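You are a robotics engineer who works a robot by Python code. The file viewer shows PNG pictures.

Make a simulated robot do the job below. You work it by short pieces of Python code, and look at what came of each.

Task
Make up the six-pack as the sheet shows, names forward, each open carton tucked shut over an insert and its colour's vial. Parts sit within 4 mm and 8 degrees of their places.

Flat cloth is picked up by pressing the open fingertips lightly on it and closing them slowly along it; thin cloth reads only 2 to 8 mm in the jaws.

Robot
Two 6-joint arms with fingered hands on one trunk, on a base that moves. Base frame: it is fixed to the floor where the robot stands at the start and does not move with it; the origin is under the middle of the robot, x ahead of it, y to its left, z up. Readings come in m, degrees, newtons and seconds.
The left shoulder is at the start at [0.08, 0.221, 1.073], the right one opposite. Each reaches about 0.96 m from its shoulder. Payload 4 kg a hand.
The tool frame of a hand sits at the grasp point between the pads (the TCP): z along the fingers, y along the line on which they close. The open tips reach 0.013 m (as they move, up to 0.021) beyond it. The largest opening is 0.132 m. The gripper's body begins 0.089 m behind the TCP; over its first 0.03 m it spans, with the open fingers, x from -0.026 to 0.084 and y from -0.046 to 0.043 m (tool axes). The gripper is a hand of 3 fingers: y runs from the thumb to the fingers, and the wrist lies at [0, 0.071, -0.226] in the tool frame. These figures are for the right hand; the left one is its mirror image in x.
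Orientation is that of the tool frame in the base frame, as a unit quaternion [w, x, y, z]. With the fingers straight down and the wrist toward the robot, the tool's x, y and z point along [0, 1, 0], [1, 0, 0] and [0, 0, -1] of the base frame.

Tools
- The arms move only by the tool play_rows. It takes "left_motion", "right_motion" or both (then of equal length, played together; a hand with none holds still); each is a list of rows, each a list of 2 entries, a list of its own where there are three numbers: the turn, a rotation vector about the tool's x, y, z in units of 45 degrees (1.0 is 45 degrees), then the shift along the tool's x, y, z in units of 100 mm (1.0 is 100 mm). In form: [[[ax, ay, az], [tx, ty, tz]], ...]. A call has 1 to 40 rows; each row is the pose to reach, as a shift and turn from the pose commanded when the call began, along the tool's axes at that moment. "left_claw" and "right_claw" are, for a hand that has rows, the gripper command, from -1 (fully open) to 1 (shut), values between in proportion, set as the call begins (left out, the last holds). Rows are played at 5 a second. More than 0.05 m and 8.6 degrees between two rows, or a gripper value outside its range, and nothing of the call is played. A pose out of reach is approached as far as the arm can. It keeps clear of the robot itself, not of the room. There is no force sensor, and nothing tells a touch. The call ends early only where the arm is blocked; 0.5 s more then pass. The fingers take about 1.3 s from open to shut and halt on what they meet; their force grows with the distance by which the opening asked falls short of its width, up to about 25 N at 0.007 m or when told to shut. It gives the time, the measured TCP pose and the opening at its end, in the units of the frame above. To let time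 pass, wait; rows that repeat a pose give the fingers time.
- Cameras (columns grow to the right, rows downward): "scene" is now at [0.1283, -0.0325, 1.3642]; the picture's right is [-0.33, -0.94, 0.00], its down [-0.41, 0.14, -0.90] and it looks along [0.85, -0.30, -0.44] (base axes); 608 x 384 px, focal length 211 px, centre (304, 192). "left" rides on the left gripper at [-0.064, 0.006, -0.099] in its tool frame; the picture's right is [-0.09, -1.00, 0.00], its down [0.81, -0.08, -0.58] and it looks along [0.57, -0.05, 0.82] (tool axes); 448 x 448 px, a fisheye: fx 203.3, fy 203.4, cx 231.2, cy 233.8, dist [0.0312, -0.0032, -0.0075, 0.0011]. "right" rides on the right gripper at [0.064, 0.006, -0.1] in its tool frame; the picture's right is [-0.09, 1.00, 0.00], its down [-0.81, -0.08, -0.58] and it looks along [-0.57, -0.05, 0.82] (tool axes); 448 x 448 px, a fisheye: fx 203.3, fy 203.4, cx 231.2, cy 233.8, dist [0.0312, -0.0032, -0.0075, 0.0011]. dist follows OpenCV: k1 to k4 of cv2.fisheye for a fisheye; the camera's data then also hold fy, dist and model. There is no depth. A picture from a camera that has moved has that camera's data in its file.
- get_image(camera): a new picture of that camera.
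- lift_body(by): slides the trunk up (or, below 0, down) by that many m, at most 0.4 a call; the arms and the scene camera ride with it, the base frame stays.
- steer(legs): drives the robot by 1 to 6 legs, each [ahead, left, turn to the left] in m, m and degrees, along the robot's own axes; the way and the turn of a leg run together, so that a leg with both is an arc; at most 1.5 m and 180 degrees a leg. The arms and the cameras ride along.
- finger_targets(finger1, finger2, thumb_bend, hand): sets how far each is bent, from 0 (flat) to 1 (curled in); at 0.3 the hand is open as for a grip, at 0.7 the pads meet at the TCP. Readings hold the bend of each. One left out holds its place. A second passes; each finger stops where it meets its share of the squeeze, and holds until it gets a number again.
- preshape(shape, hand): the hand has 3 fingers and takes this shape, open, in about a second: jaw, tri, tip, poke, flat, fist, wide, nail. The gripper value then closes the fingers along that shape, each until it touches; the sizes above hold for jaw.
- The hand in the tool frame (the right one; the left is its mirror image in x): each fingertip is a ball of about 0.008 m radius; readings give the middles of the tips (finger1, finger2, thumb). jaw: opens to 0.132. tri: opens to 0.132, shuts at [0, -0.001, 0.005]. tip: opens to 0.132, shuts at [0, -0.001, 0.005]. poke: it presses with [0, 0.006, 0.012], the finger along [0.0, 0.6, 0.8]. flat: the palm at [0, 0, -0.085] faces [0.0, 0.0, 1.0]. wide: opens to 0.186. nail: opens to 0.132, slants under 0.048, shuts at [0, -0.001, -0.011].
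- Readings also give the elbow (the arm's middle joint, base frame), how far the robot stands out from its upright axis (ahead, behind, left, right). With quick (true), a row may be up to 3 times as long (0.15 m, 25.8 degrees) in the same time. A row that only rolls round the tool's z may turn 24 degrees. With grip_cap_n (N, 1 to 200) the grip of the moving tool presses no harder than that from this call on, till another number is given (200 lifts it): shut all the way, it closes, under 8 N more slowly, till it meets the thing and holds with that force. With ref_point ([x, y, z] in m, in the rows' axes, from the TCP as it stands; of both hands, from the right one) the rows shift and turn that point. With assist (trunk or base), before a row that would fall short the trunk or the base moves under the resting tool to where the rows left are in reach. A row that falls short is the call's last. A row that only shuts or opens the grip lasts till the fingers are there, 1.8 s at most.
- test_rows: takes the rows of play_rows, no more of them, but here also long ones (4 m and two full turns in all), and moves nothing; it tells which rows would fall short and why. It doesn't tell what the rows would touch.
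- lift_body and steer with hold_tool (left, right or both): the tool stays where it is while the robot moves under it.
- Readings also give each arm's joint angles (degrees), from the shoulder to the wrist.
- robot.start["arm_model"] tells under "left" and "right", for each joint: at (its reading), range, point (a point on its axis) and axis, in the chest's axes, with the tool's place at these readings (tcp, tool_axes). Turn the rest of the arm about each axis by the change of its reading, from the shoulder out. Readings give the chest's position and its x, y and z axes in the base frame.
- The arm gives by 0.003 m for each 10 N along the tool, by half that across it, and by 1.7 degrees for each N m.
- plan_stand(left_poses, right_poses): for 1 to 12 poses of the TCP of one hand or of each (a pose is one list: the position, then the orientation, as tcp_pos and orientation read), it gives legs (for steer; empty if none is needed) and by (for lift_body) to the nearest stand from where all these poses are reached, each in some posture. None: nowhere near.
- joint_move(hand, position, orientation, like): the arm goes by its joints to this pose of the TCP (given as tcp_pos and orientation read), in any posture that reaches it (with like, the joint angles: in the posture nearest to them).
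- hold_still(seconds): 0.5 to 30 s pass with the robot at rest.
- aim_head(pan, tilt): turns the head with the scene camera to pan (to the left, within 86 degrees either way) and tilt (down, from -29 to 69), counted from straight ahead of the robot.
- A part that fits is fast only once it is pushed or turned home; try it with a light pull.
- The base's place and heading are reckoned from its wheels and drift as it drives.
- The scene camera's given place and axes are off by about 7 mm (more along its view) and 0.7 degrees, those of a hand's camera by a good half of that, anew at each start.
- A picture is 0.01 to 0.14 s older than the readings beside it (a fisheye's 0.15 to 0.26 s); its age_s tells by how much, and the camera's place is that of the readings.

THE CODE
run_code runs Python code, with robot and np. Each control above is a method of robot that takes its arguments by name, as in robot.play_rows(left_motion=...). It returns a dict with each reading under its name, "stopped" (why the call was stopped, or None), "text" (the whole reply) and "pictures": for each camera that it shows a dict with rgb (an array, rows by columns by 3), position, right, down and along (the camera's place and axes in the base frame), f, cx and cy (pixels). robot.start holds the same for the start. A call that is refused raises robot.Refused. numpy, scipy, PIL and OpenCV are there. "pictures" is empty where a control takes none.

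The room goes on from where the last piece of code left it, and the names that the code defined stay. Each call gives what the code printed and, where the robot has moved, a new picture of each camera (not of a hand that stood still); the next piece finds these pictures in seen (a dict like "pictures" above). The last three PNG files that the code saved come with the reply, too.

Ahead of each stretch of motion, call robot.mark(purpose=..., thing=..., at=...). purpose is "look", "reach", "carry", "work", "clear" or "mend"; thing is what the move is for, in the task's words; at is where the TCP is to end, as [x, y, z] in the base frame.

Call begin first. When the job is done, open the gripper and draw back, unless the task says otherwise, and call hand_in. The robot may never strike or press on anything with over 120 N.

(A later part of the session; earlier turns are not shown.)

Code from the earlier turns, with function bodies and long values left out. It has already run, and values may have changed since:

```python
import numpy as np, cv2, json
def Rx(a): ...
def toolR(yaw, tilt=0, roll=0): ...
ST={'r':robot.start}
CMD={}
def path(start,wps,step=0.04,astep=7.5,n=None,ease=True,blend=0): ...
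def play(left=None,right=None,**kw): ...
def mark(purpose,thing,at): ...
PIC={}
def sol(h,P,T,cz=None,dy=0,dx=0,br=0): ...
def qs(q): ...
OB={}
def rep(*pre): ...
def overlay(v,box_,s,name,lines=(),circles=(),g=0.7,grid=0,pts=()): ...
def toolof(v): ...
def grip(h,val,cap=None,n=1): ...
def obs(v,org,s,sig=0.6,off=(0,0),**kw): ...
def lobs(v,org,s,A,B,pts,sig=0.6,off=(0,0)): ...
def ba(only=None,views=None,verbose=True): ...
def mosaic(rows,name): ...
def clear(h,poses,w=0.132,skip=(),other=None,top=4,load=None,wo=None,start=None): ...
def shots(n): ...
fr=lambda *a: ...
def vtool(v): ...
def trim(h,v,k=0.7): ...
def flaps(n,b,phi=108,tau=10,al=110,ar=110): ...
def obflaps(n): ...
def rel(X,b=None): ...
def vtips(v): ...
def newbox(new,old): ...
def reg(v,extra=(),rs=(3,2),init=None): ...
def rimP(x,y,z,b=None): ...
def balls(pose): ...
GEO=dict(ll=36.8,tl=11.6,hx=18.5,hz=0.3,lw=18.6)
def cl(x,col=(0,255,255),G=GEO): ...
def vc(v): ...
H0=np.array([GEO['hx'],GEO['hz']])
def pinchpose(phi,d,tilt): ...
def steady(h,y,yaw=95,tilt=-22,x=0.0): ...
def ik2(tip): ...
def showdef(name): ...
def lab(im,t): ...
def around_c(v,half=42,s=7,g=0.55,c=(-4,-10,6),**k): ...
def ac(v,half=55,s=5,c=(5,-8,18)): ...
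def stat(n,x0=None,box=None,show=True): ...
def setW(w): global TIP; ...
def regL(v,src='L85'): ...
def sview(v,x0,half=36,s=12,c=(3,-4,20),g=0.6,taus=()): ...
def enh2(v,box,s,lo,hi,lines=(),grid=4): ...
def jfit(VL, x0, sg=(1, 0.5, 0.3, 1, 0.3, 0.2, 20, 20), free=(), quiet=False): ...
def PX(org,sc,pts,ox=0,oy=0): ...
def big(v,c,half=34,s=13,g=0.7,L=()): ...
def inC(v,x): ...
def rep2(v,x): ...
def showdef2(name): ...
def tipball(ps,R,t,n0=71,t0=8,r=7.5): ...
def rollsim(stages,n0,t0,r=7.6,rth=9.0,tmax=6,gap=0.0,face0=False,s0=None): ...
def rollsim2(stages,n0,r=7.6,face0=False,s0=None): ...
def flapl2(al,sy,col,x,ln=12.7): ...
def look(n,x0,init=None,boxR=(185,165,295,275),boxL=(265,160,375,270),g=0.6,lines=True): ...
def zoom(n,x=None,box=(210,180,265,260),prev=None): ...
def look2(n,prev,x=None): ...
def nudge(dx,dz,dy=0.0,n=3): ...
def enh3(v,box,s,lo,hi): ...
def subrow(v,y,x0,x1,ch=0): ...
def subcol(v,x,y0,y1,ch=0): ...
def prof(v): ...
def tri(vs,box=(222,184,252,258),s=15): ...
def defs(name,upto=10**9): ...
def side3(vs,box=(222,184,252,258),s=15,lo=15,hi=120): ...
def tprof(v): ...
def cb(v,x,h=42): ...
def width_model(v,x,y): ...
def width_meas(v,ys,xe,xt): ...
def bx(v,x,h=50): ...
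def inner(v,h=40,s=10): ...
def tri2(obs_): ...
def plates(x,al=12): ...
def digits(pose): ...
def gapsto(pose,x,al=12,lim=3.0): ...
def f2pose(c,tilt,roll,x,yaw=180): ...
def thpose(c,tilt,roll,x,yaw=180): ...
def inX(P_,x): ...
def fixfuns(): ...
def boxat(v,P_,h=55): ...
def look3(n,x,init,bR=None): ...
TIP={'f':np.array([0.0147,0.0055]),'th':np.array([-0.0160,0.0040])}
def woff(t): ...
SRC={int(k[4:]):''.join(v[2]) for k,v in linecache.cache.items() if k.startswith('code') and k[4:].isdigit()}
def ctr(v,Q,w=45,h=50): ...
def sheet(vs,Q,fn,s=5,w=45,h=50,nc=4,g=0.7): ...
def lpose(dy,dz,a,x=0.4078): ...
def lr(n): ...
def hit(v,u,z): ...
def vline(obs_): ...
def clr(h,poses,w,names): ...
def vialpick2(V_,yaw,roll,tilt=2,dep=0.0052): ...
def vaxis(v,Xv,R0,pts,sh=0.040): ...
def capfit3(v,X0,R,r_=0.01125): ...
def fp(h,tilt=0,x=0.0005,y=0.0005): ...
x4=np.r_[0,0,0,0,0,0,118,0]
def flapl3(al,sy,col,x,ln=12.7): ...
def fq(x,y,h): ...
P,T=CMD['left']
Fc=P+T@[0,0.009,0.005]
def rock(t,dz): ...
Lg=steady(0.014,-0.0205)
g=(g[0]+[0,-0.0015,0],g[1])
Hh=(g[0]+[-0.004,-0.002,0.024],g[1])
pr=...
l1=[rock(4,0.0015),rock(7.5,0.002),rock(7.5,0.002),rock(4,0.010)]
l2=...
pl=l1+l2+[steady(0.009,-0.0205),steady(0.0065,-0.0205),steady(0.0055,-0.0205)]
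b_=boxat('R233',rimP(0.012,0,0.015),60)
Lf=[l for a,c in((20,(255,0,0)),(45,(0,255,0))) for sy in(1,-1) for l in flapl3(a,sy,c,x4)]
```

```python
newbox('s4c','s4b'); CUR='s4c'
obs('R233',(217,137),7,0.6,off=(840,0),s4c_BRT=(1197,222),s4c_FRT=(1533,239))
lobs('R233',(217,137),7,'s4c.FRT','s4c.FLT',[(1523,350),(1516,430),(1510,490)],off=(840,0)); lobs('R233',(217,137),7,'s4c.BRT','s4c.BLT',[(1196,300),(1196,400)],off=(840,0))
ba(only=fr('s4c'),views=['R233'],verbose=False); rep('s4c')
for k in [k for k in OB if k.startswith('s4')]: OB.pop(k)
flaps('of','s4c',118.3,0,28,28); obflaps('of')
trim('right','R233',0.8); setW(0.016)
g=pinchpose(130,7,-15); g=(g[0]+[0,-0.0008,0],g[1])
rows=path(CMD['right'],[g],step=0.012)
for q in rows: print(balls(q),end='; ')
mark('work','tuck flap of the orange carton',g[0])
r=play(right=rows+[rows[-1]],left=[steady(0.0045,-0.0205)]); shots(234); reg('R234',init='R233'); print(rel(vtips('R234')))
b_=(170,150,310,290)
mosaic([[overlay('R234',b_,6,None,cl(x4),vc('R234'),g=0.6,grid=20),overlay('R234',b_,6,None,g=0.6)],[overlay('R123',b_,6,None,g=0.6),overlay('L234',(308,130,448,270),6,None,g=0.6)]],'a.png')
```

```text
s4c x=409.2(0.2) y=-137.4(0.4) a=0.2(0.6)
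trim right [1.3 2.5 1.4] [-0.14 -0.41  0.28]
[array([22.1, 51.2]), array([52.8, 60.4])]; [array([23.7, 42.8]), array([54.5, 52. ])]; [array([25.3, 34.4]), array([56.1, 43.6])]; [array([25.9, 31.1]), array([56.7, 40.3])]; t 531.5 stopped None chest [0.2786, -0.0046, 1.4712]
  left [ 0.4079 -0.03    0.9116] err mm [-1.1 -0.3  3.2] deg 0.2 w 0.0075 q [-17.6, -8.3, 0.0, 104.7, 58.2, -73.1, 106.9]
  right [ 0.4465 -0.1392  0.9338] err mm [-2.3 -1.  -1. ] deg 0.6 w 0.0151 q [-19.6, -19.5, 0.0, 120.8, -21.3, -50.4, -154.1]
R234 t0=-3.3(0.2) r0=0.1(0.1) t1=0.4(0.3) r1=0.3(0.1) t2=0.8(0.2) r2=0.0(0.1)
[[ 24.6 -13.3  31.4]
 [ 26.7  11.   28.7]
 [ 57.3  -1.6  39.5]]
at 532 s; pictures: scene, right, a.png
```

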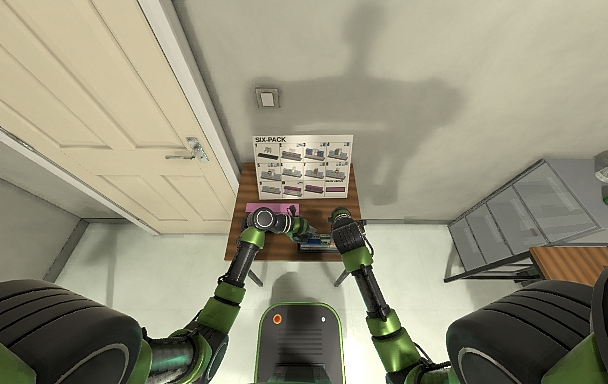

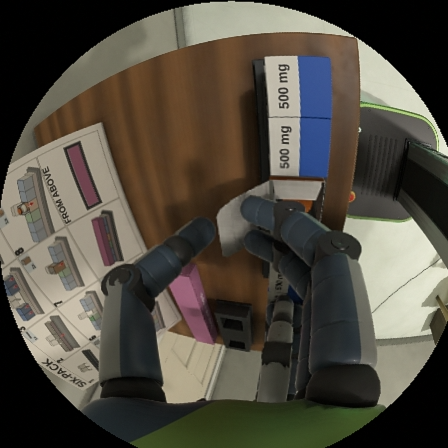

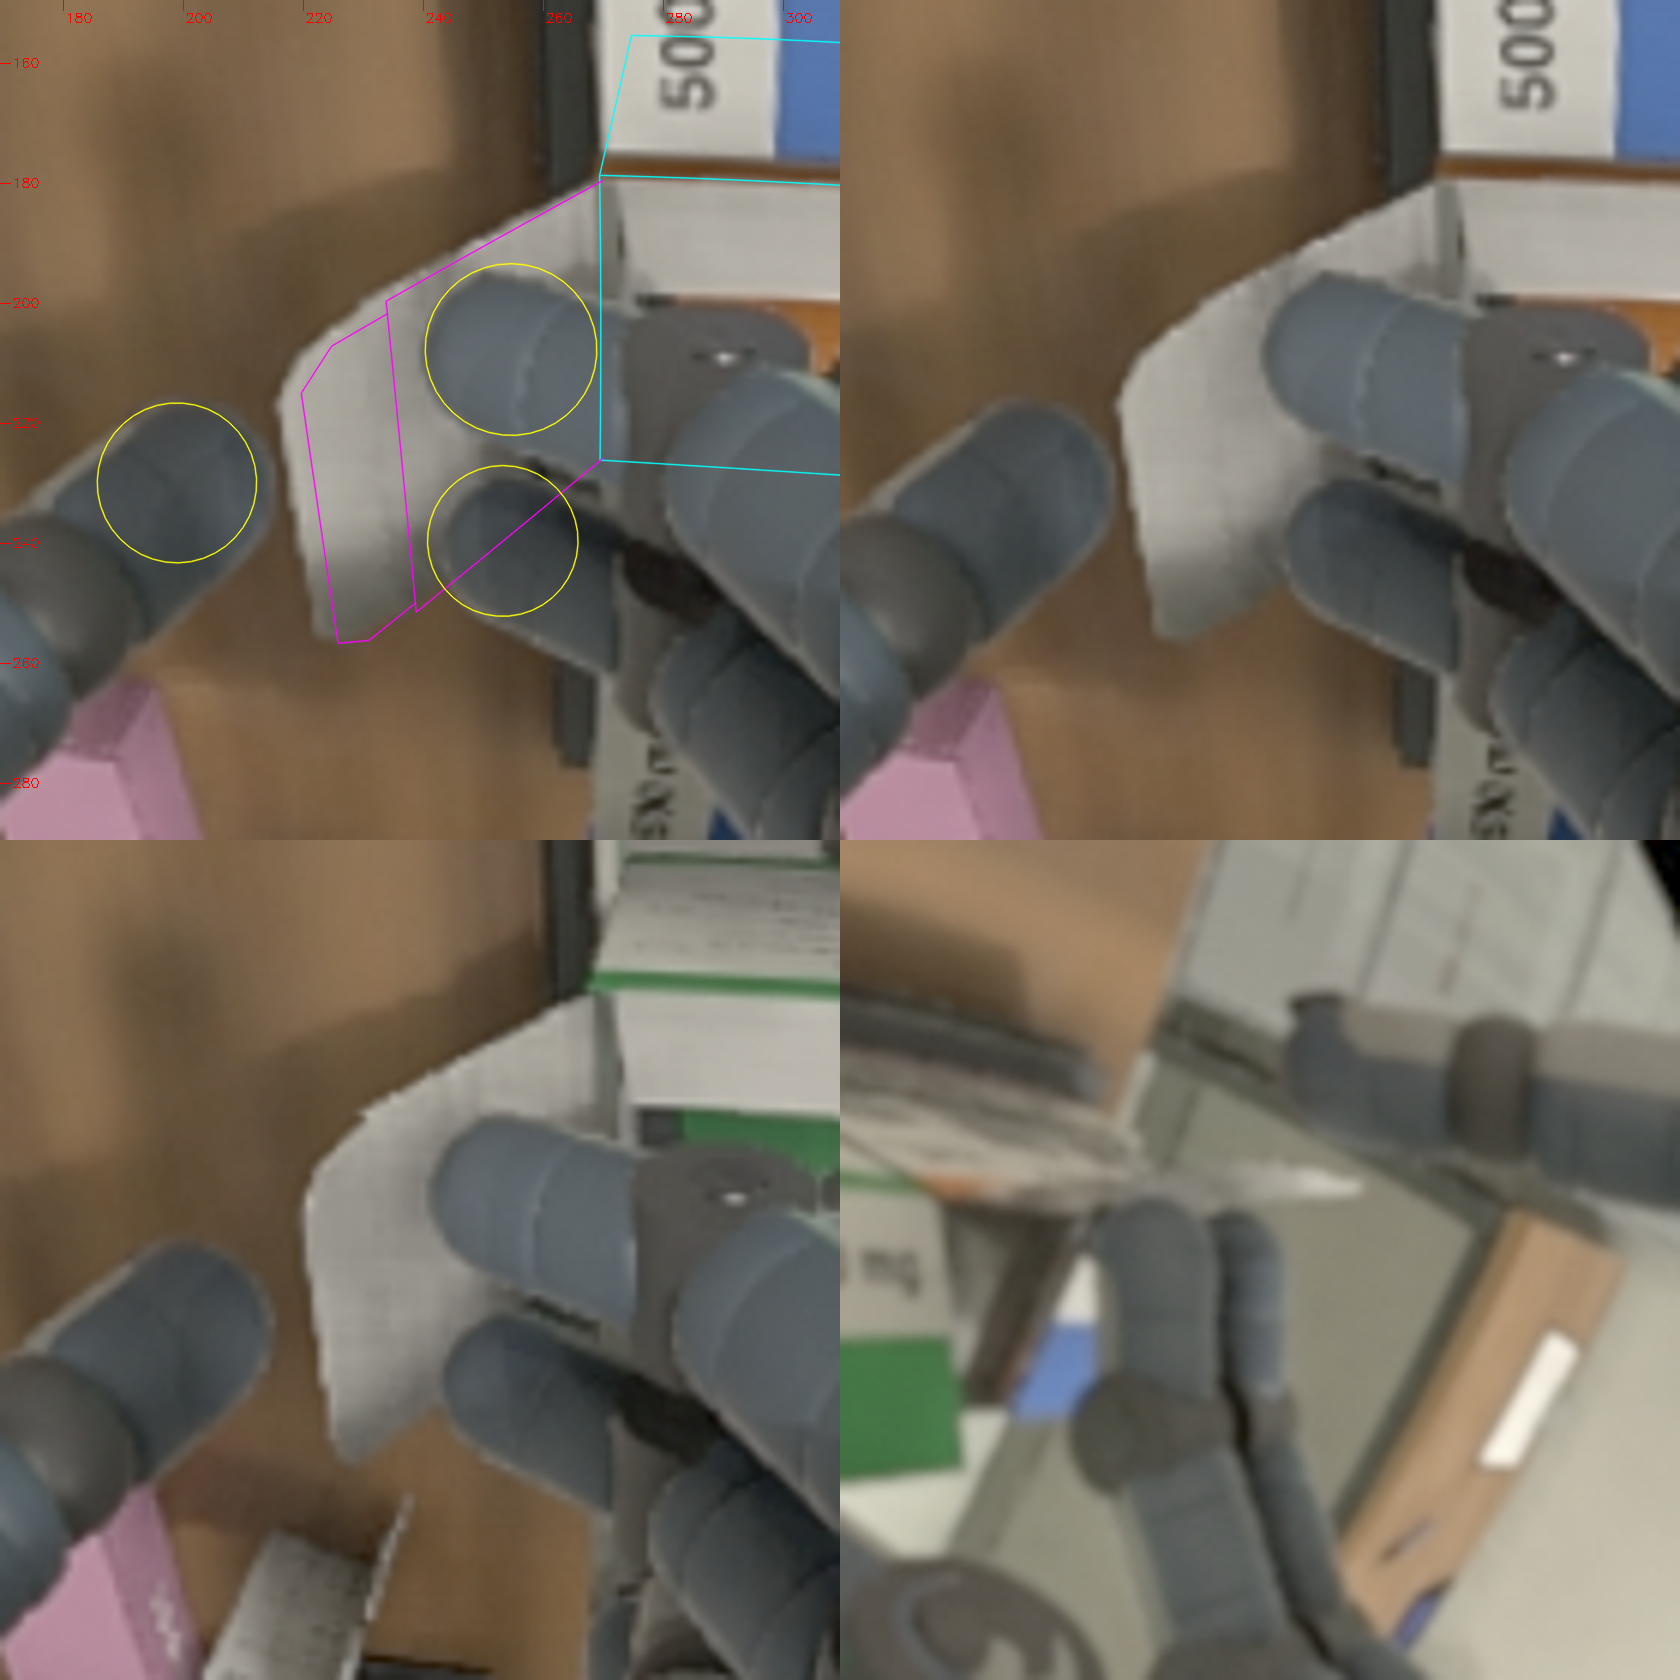

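```python
r=grip('right',1.0,cap=4)
shots(235); reg('R235',init='R234'); print(rel(vtips('R235')))
bL=(338,150,428,230)
mosaic([[overlay('R235',(190,160,290,270),7,None,g=0.6,grid=20),overlay('R124',(190,160,290,270),7,None,g=0.6)],[overlay('L234',bL,7.75,None,g=0.7,grid=10),overlay('L235',bL,7.75,None,g=0.7,grid=10)]],'a.png')
```

```text
t 533.3 stopped None chest [0.2786, -0.0046, 1.4712]
  right [ 0.4474 -0.1401  0.934 ] err mm [-1.4 -1.9 -0.8] deg 0.4 w 0.0 q [-19.4, -19.4, 0.0, 120.8, -21.0, -50.2, -154.4]
  tips [[0.0128, 0.0061, 0.0056], [-0.0118, 0.0067, 0.0064], [-0.0009, -0.0086, 0.0043]] [0.7, 0.7, 0.7]
R235 t0=-1.5(0.2) r0=0.4(0.1) t1=1.5(0.3) r1=0.2(0.1) t2=2.7(0.2) r2=0.0(0.1)
[[ 34.9 -13.7  31.4]
 [ 34.8  10.9  30.3]
 [ 48.9  -0.1  36.3]]
at 533 s; pictures: scene, right, a.png
```

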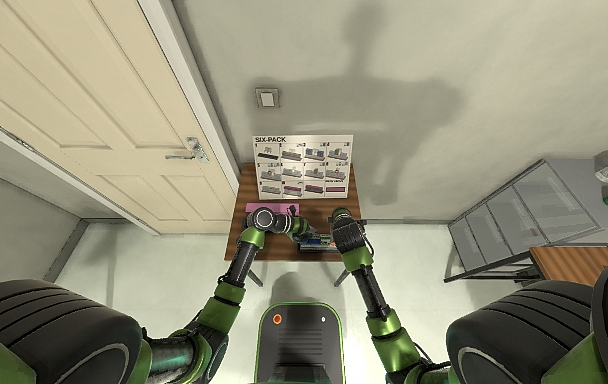

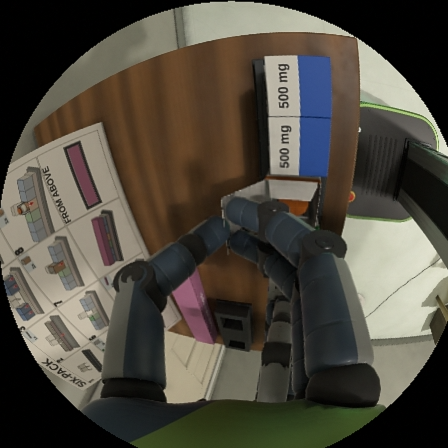

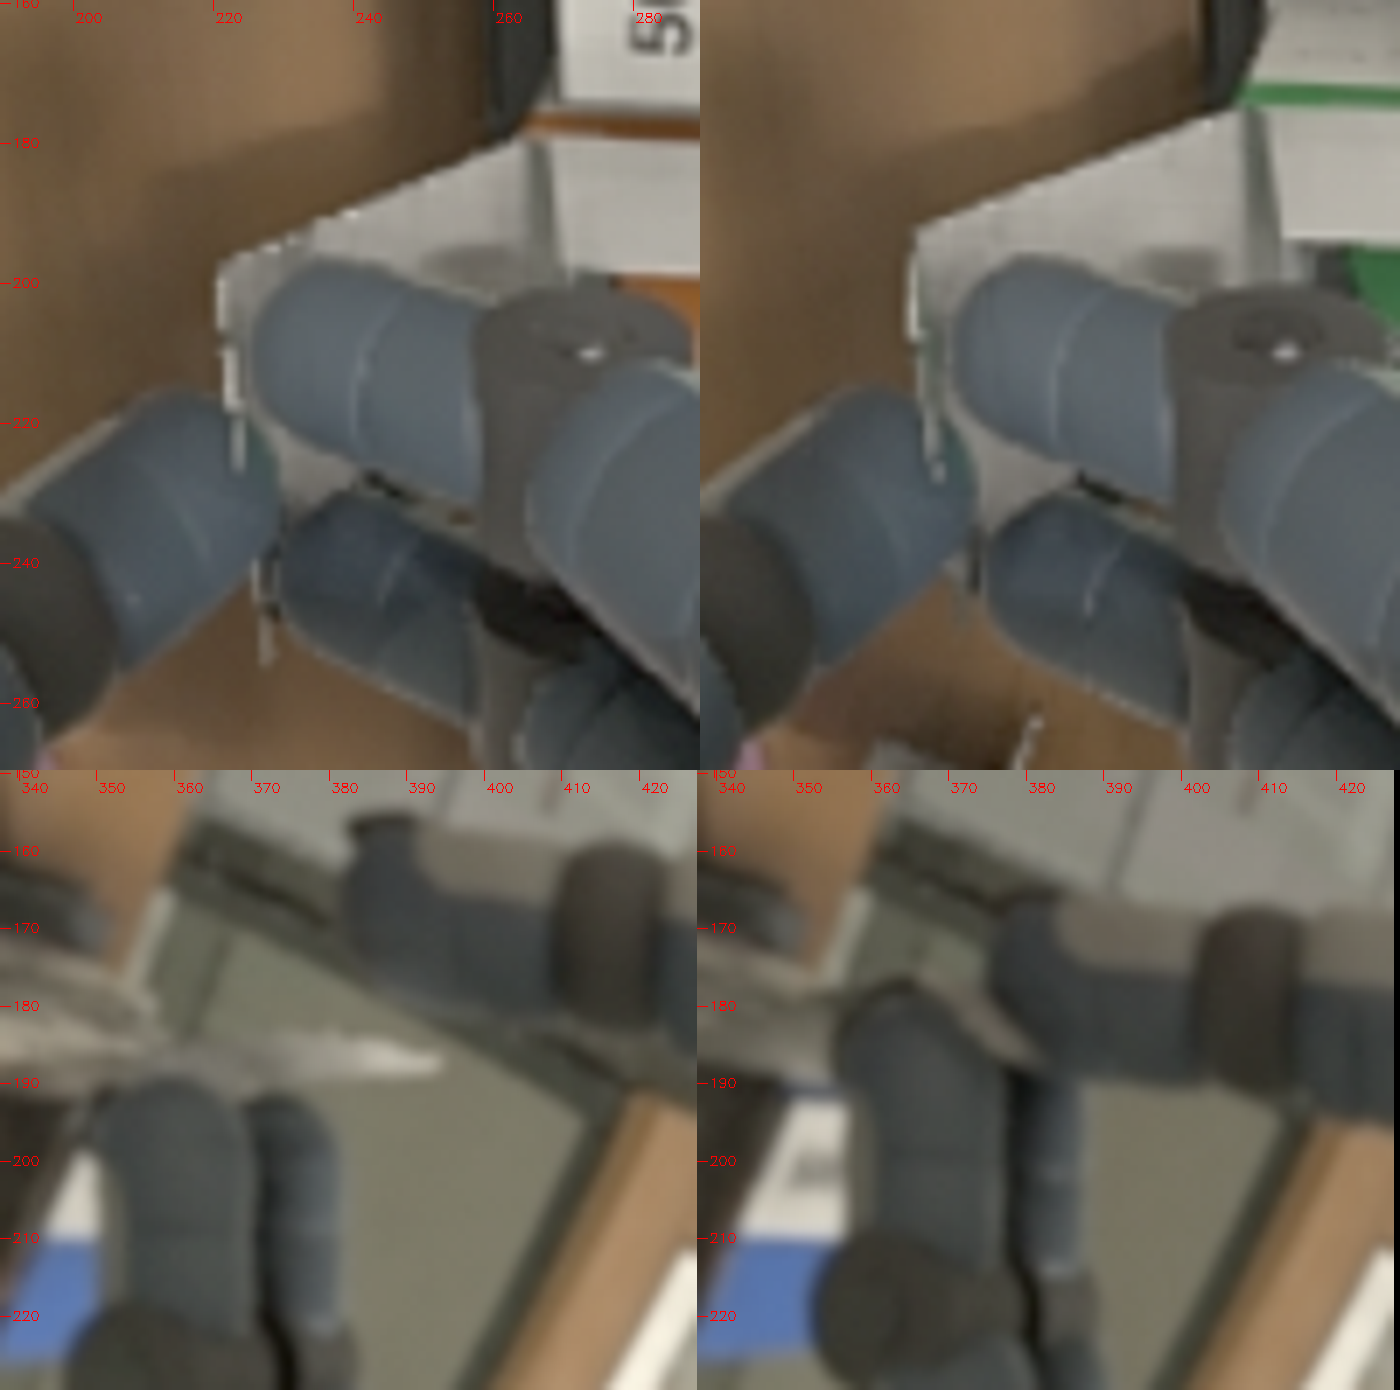

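```python
import linecache
SRC={int(k[4:]):''.join(v[2]) for k,v in linecache.cache.items() if k.startswith('code') and k[4:].isdigit()}
for nm in('pinchpose','foldsim','rollsim2','balls','hp','thpose','woff','digits','gapsto','setW','thphi','cpts','cl','U','Nn','rimP','rel','state','steady'):
    try: showdef2(nm)
    except Exception as e: print(nm,e)
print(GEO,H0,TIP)
```

```text
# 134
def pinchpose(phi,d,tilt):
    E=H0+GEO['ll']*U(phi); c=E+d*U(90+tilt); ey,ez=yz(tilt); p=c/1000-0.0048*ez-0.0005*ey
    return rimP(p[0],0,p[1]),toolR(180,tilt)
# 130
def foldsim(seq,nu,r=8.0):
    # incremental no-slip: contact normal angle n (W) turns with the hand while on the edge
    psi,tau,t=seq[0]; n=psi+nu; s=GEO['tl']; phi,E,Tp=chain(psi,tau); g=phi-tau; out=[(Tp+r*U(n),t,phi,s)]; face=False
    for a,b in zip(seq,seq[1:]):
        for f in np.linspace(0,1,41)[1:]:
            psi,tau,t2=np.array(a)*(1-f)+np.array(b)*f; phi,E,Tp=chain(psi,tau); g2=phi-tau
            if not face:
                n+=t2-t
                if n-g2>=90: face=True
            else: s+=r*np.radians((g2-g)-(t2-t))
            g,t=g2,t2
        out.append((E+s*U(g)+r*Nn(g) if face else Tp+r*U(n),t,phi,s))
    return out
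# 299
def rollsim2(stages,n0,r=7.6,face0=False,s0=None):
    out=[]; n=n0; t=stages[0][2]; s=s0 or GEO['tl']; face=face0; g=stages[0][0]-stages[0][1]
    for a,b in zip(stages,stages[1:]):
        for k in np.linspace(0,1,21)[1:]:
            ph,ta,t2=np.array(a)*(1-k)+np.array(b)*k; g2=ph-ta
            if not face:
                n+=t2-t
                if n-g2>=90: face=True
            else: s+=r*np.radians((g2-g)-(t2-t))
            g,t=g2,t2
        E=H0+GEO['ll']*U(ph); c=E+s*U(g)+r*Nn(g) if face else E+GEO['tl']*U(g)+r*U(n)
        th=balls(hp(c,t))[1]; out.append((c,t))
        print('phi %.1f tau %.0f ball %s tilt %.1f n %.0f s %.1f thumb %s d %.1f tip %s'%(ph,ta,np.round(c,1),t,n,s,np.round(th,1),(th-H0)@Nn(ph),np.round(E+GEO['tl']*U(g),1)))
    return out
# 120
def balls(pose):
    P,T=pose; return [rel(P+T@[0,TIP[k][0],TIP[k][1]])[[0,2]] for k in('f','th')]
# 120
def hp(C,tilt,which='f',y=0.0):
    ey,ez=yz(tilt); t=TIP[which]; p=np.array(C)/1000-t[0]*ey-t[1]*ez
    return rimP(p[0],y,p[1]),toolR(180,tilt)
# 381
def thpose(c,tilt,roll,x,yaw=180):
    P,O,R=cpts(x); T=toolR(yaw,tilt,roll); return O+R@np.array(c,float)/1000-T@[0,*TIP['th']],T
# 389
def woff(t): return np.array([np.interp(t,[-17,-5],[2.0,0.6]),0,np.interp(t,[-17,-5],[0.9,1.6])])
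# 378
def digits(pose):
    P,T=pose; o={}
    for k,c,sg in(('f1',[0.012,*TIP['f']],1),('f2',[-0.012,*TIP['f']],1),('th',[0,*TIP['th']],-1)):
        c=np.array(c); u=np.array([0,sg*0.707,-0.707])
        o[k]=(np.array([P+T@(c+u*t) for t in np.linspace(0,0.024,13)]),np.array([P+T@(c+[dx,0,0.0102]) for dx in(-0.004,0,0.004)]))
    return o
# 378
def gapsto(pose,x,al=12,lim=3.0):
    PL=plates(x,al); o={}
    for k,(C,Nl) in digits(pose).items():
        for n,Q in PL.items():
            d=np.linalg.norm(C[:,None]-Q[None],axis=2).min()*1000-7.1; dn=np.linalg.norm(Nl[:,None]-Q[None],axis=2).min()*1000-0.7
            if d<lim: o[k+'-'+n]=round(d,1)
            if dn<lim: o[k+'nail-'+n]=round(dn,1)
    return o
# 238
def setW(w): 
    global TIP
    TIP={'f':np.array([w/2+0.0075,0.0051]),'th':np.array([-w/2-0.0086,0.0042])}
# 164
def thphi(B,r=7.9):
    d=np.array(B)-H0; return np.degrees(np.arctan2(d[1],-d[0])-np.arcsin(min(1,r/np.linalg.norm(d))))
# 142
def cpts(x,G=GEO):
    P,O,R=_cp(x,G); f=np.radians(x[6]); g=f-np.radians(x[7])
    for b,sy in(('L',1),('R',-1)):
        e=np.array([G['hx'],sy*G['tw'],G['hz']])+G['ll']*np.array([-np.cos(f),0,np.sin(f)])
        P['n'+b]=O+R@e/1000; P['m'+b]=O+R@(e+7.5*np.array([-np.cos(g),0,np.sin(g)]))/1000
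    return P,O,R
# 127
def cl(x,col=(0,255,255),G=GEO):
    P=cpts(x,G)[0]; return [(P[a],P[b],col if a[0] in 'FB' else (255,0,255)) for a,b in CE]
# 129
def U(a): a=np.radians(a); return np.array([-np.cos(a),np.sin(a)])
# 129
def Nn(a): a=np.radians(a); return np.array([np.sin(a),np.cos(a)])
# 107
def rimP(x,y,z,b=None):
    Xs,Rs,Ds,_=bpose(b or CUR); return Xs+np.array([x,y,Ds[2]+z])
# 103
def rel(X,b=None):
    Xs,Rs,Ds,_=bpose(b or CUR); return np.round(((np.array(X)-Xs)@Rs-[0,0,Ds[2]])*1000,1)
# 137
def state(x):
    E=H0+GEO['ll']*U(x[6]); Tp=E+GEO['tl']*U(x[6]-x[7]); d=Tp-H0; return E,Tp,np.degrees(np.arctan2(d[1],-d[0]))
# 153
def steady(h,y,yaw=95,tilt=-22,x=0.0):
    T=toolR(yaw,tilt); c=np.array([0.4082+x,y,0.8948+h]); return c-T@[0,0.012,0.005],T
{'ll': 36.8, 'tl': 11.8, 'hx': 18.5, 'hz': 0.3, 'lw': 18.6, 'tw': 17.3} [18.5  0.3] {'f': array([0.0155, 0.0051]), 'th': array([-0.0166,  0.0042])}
at 533 s; pictures: none, as the robot has not moved
```

```python
bL=(338,150,428,230)
mosaic([[overlay('R235',(190,160,290,270),7,None,g=0.6,grid=20),overlay('R234',(190,160,290,270),7,None,g=0.6)],[overlay('L234',bL,7.75,None,g=0.7,grid=10),overlay('L235',bL,7.75,None,g=0.7,grid=10)]],'a.png')
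mosaic([[overlay('R235',(0,0,448,448),2,None,g=0.7),overlay('L235',(0,0,448,448),2,None,g=0.7)]],'b.png')
print([k for k in PIC if k.endswith('235')])
```

```text
['L235', 'R235']
at 533 s; pictures: a.png, b.png
```

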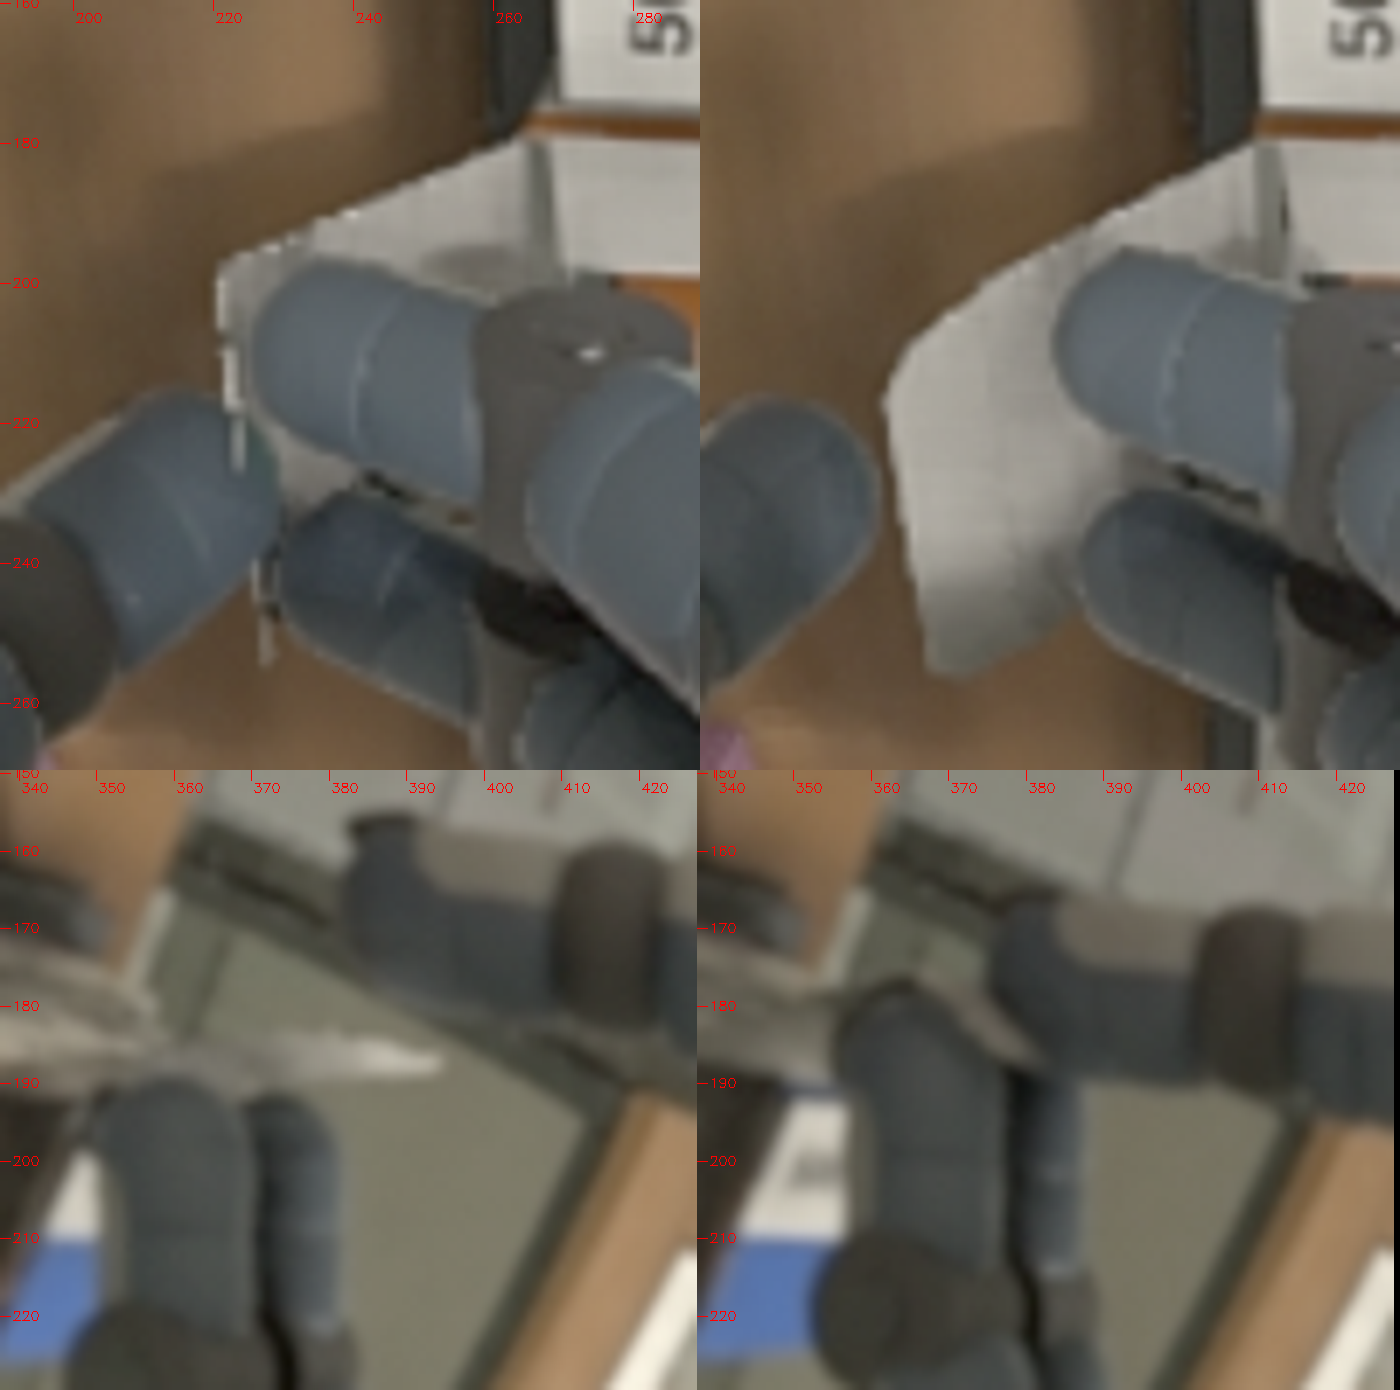

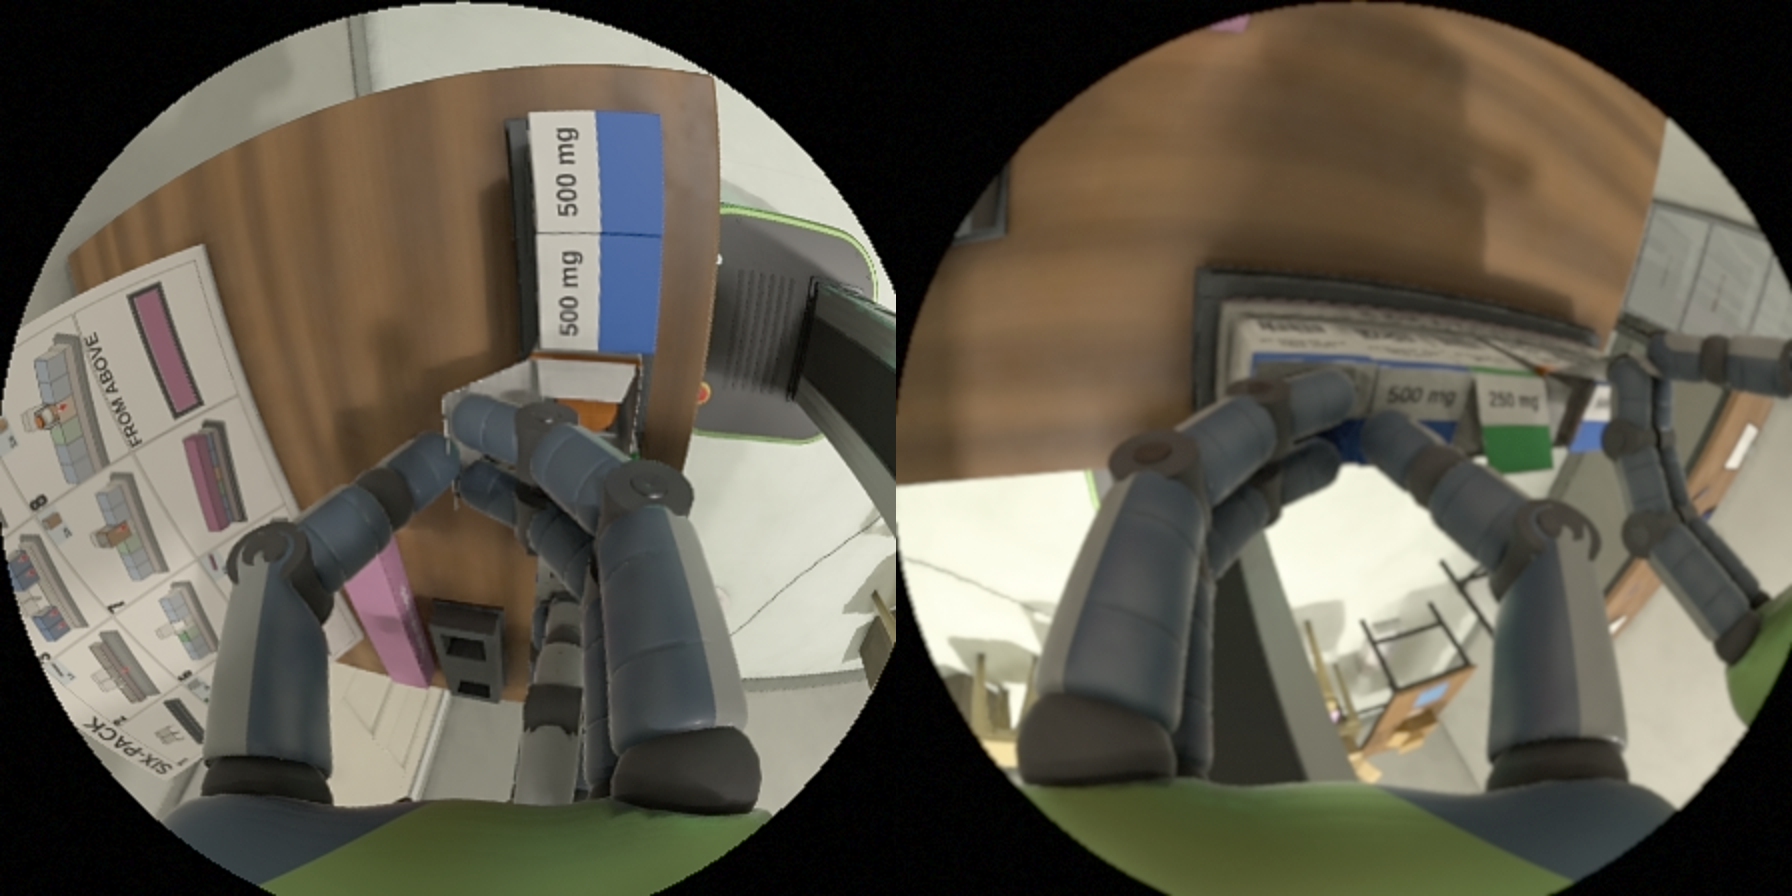

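```python
mark('work','tuck flap of the orange carton',CMD['right'][0])
r=robot.finger_targets(thumb_bend=0.62,hand='right'); ST['r']=r; print(r['right_bend'],r['right_fingertips'])
shots(236); reg('R236',init='R235'); print(rel(vtips('R236')))
bL=(338,150,428,230)
mosaic([[overlay('R236',(190,160,290,270),7,None,g=0.6,grid=20),overlay('R235',(190,160,290,270),7,None,g=0.6)],[overlay('L236',bL,7.75,None,g=0.7,grid=10),overlay('L235',bL,7.75,None,g=0.7,grid=10)]],'a.png')
```

```text
[0.7, 0.7, 0.65] [[0.0128, 0.0061, 0.0056], [-0.0118, 0.0067, 0.0064], [-0.0003, -0.0161, 0.0038]]
R236 t0=-2.4(0.2) r0=0.2(0.1) t1=1.0(0.3) r1=0.3(0.1) t2=1.8(0.2) r2=0.0(0.1)
[[ 35.5 -14.8  31.9]
 [ 35.4   9.8  30.9]
 [ 56.7  -1.8  39.2]]
at 535 s; pictures: scene, right, a.png
```

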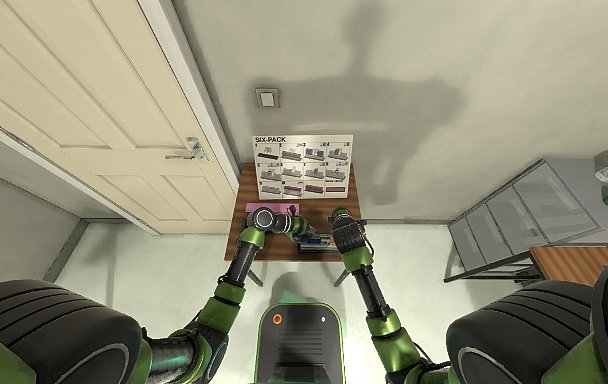

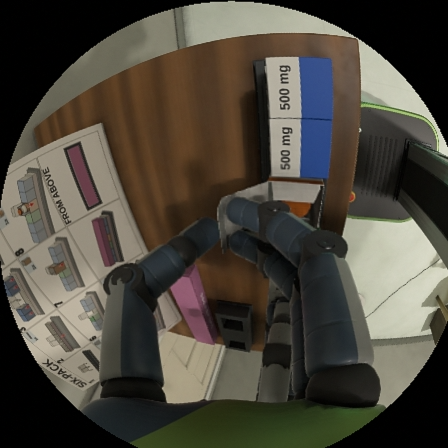

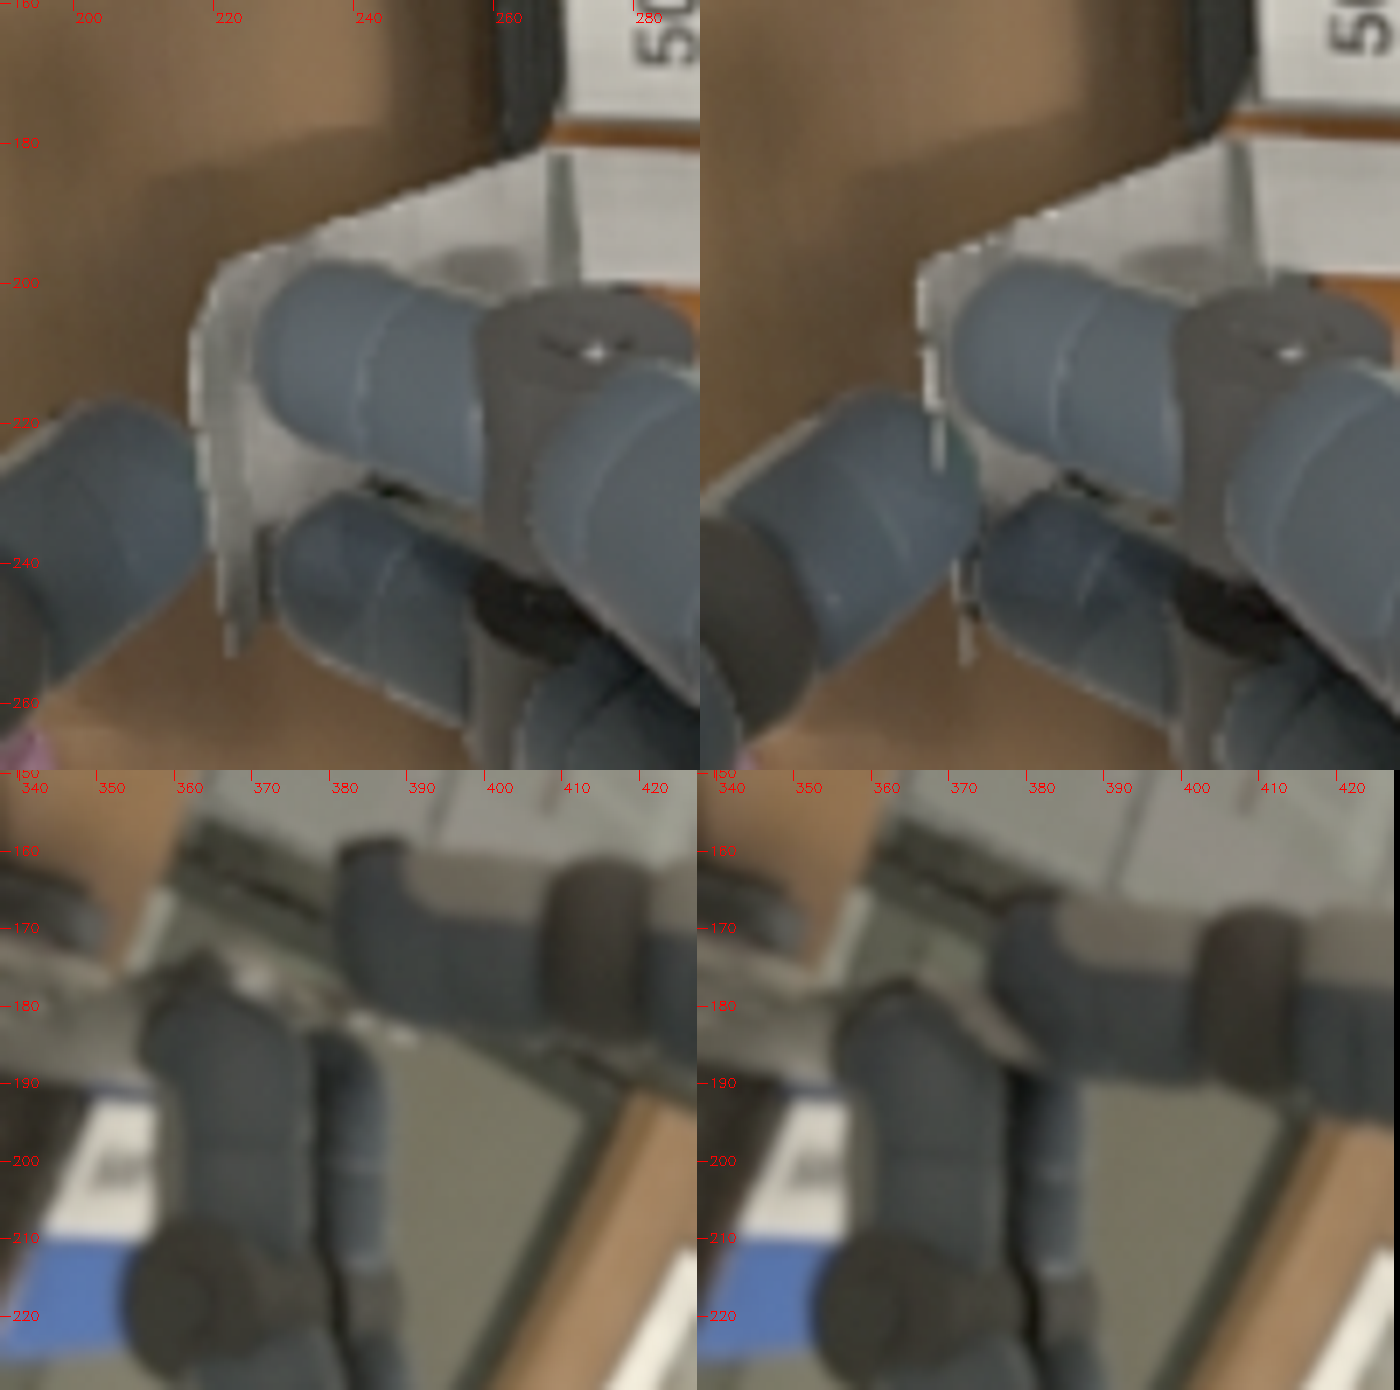

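```python
showdef2('shots'); showdef2('shot'); showdef2('grab')
shots(237); reg('R237',init='R236'); print(rel(vtips('R237')),PIC['R237']['tips'])
bL=(348,160,408,210)
mosaic([[overlay('R237',(200,185,260,265),10,None,g=0.6,grid=10),overlay('R236',(200,185,260,265),10,None,g=0.6),overlay('R235',(200,185,260,265),10,None,g=0.6)],[overlay('L237',bL,10,None,g=0.7,grid=10),overlay('L235',bL,10,None,g=0.7,grid=10),overlay('L234',bL,10,None,g=0.7,grid=10)]],'a.png')
```

```text
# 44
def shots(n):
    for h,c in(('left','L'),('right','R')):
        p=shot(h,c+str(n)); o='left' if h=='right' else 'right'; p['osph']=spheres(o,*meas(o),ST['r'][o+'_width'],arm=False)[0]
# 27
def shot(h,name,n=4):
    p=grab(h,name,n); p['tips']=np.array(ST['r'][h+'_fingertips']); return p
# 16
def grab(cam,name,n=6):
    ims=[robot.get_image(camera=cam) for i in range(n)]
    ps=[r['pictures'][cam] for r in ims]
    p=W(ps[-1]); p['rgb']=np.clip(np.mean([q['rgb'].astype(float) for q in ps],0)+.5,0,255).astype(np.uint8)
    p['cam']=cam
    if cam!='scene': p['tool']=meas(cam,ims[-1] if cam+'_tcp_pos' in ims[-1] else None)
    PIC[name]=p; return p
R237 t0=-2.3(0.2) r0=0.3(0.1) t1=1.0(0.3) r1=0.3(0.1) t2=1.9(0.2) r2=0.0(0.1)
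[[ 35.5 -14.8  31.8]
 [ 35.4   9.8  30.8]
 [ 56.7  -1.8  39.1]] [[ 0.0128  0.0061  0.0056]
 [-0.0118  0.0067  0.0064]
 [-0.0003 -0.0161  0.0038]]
at 535 s; pictures: a.png
```

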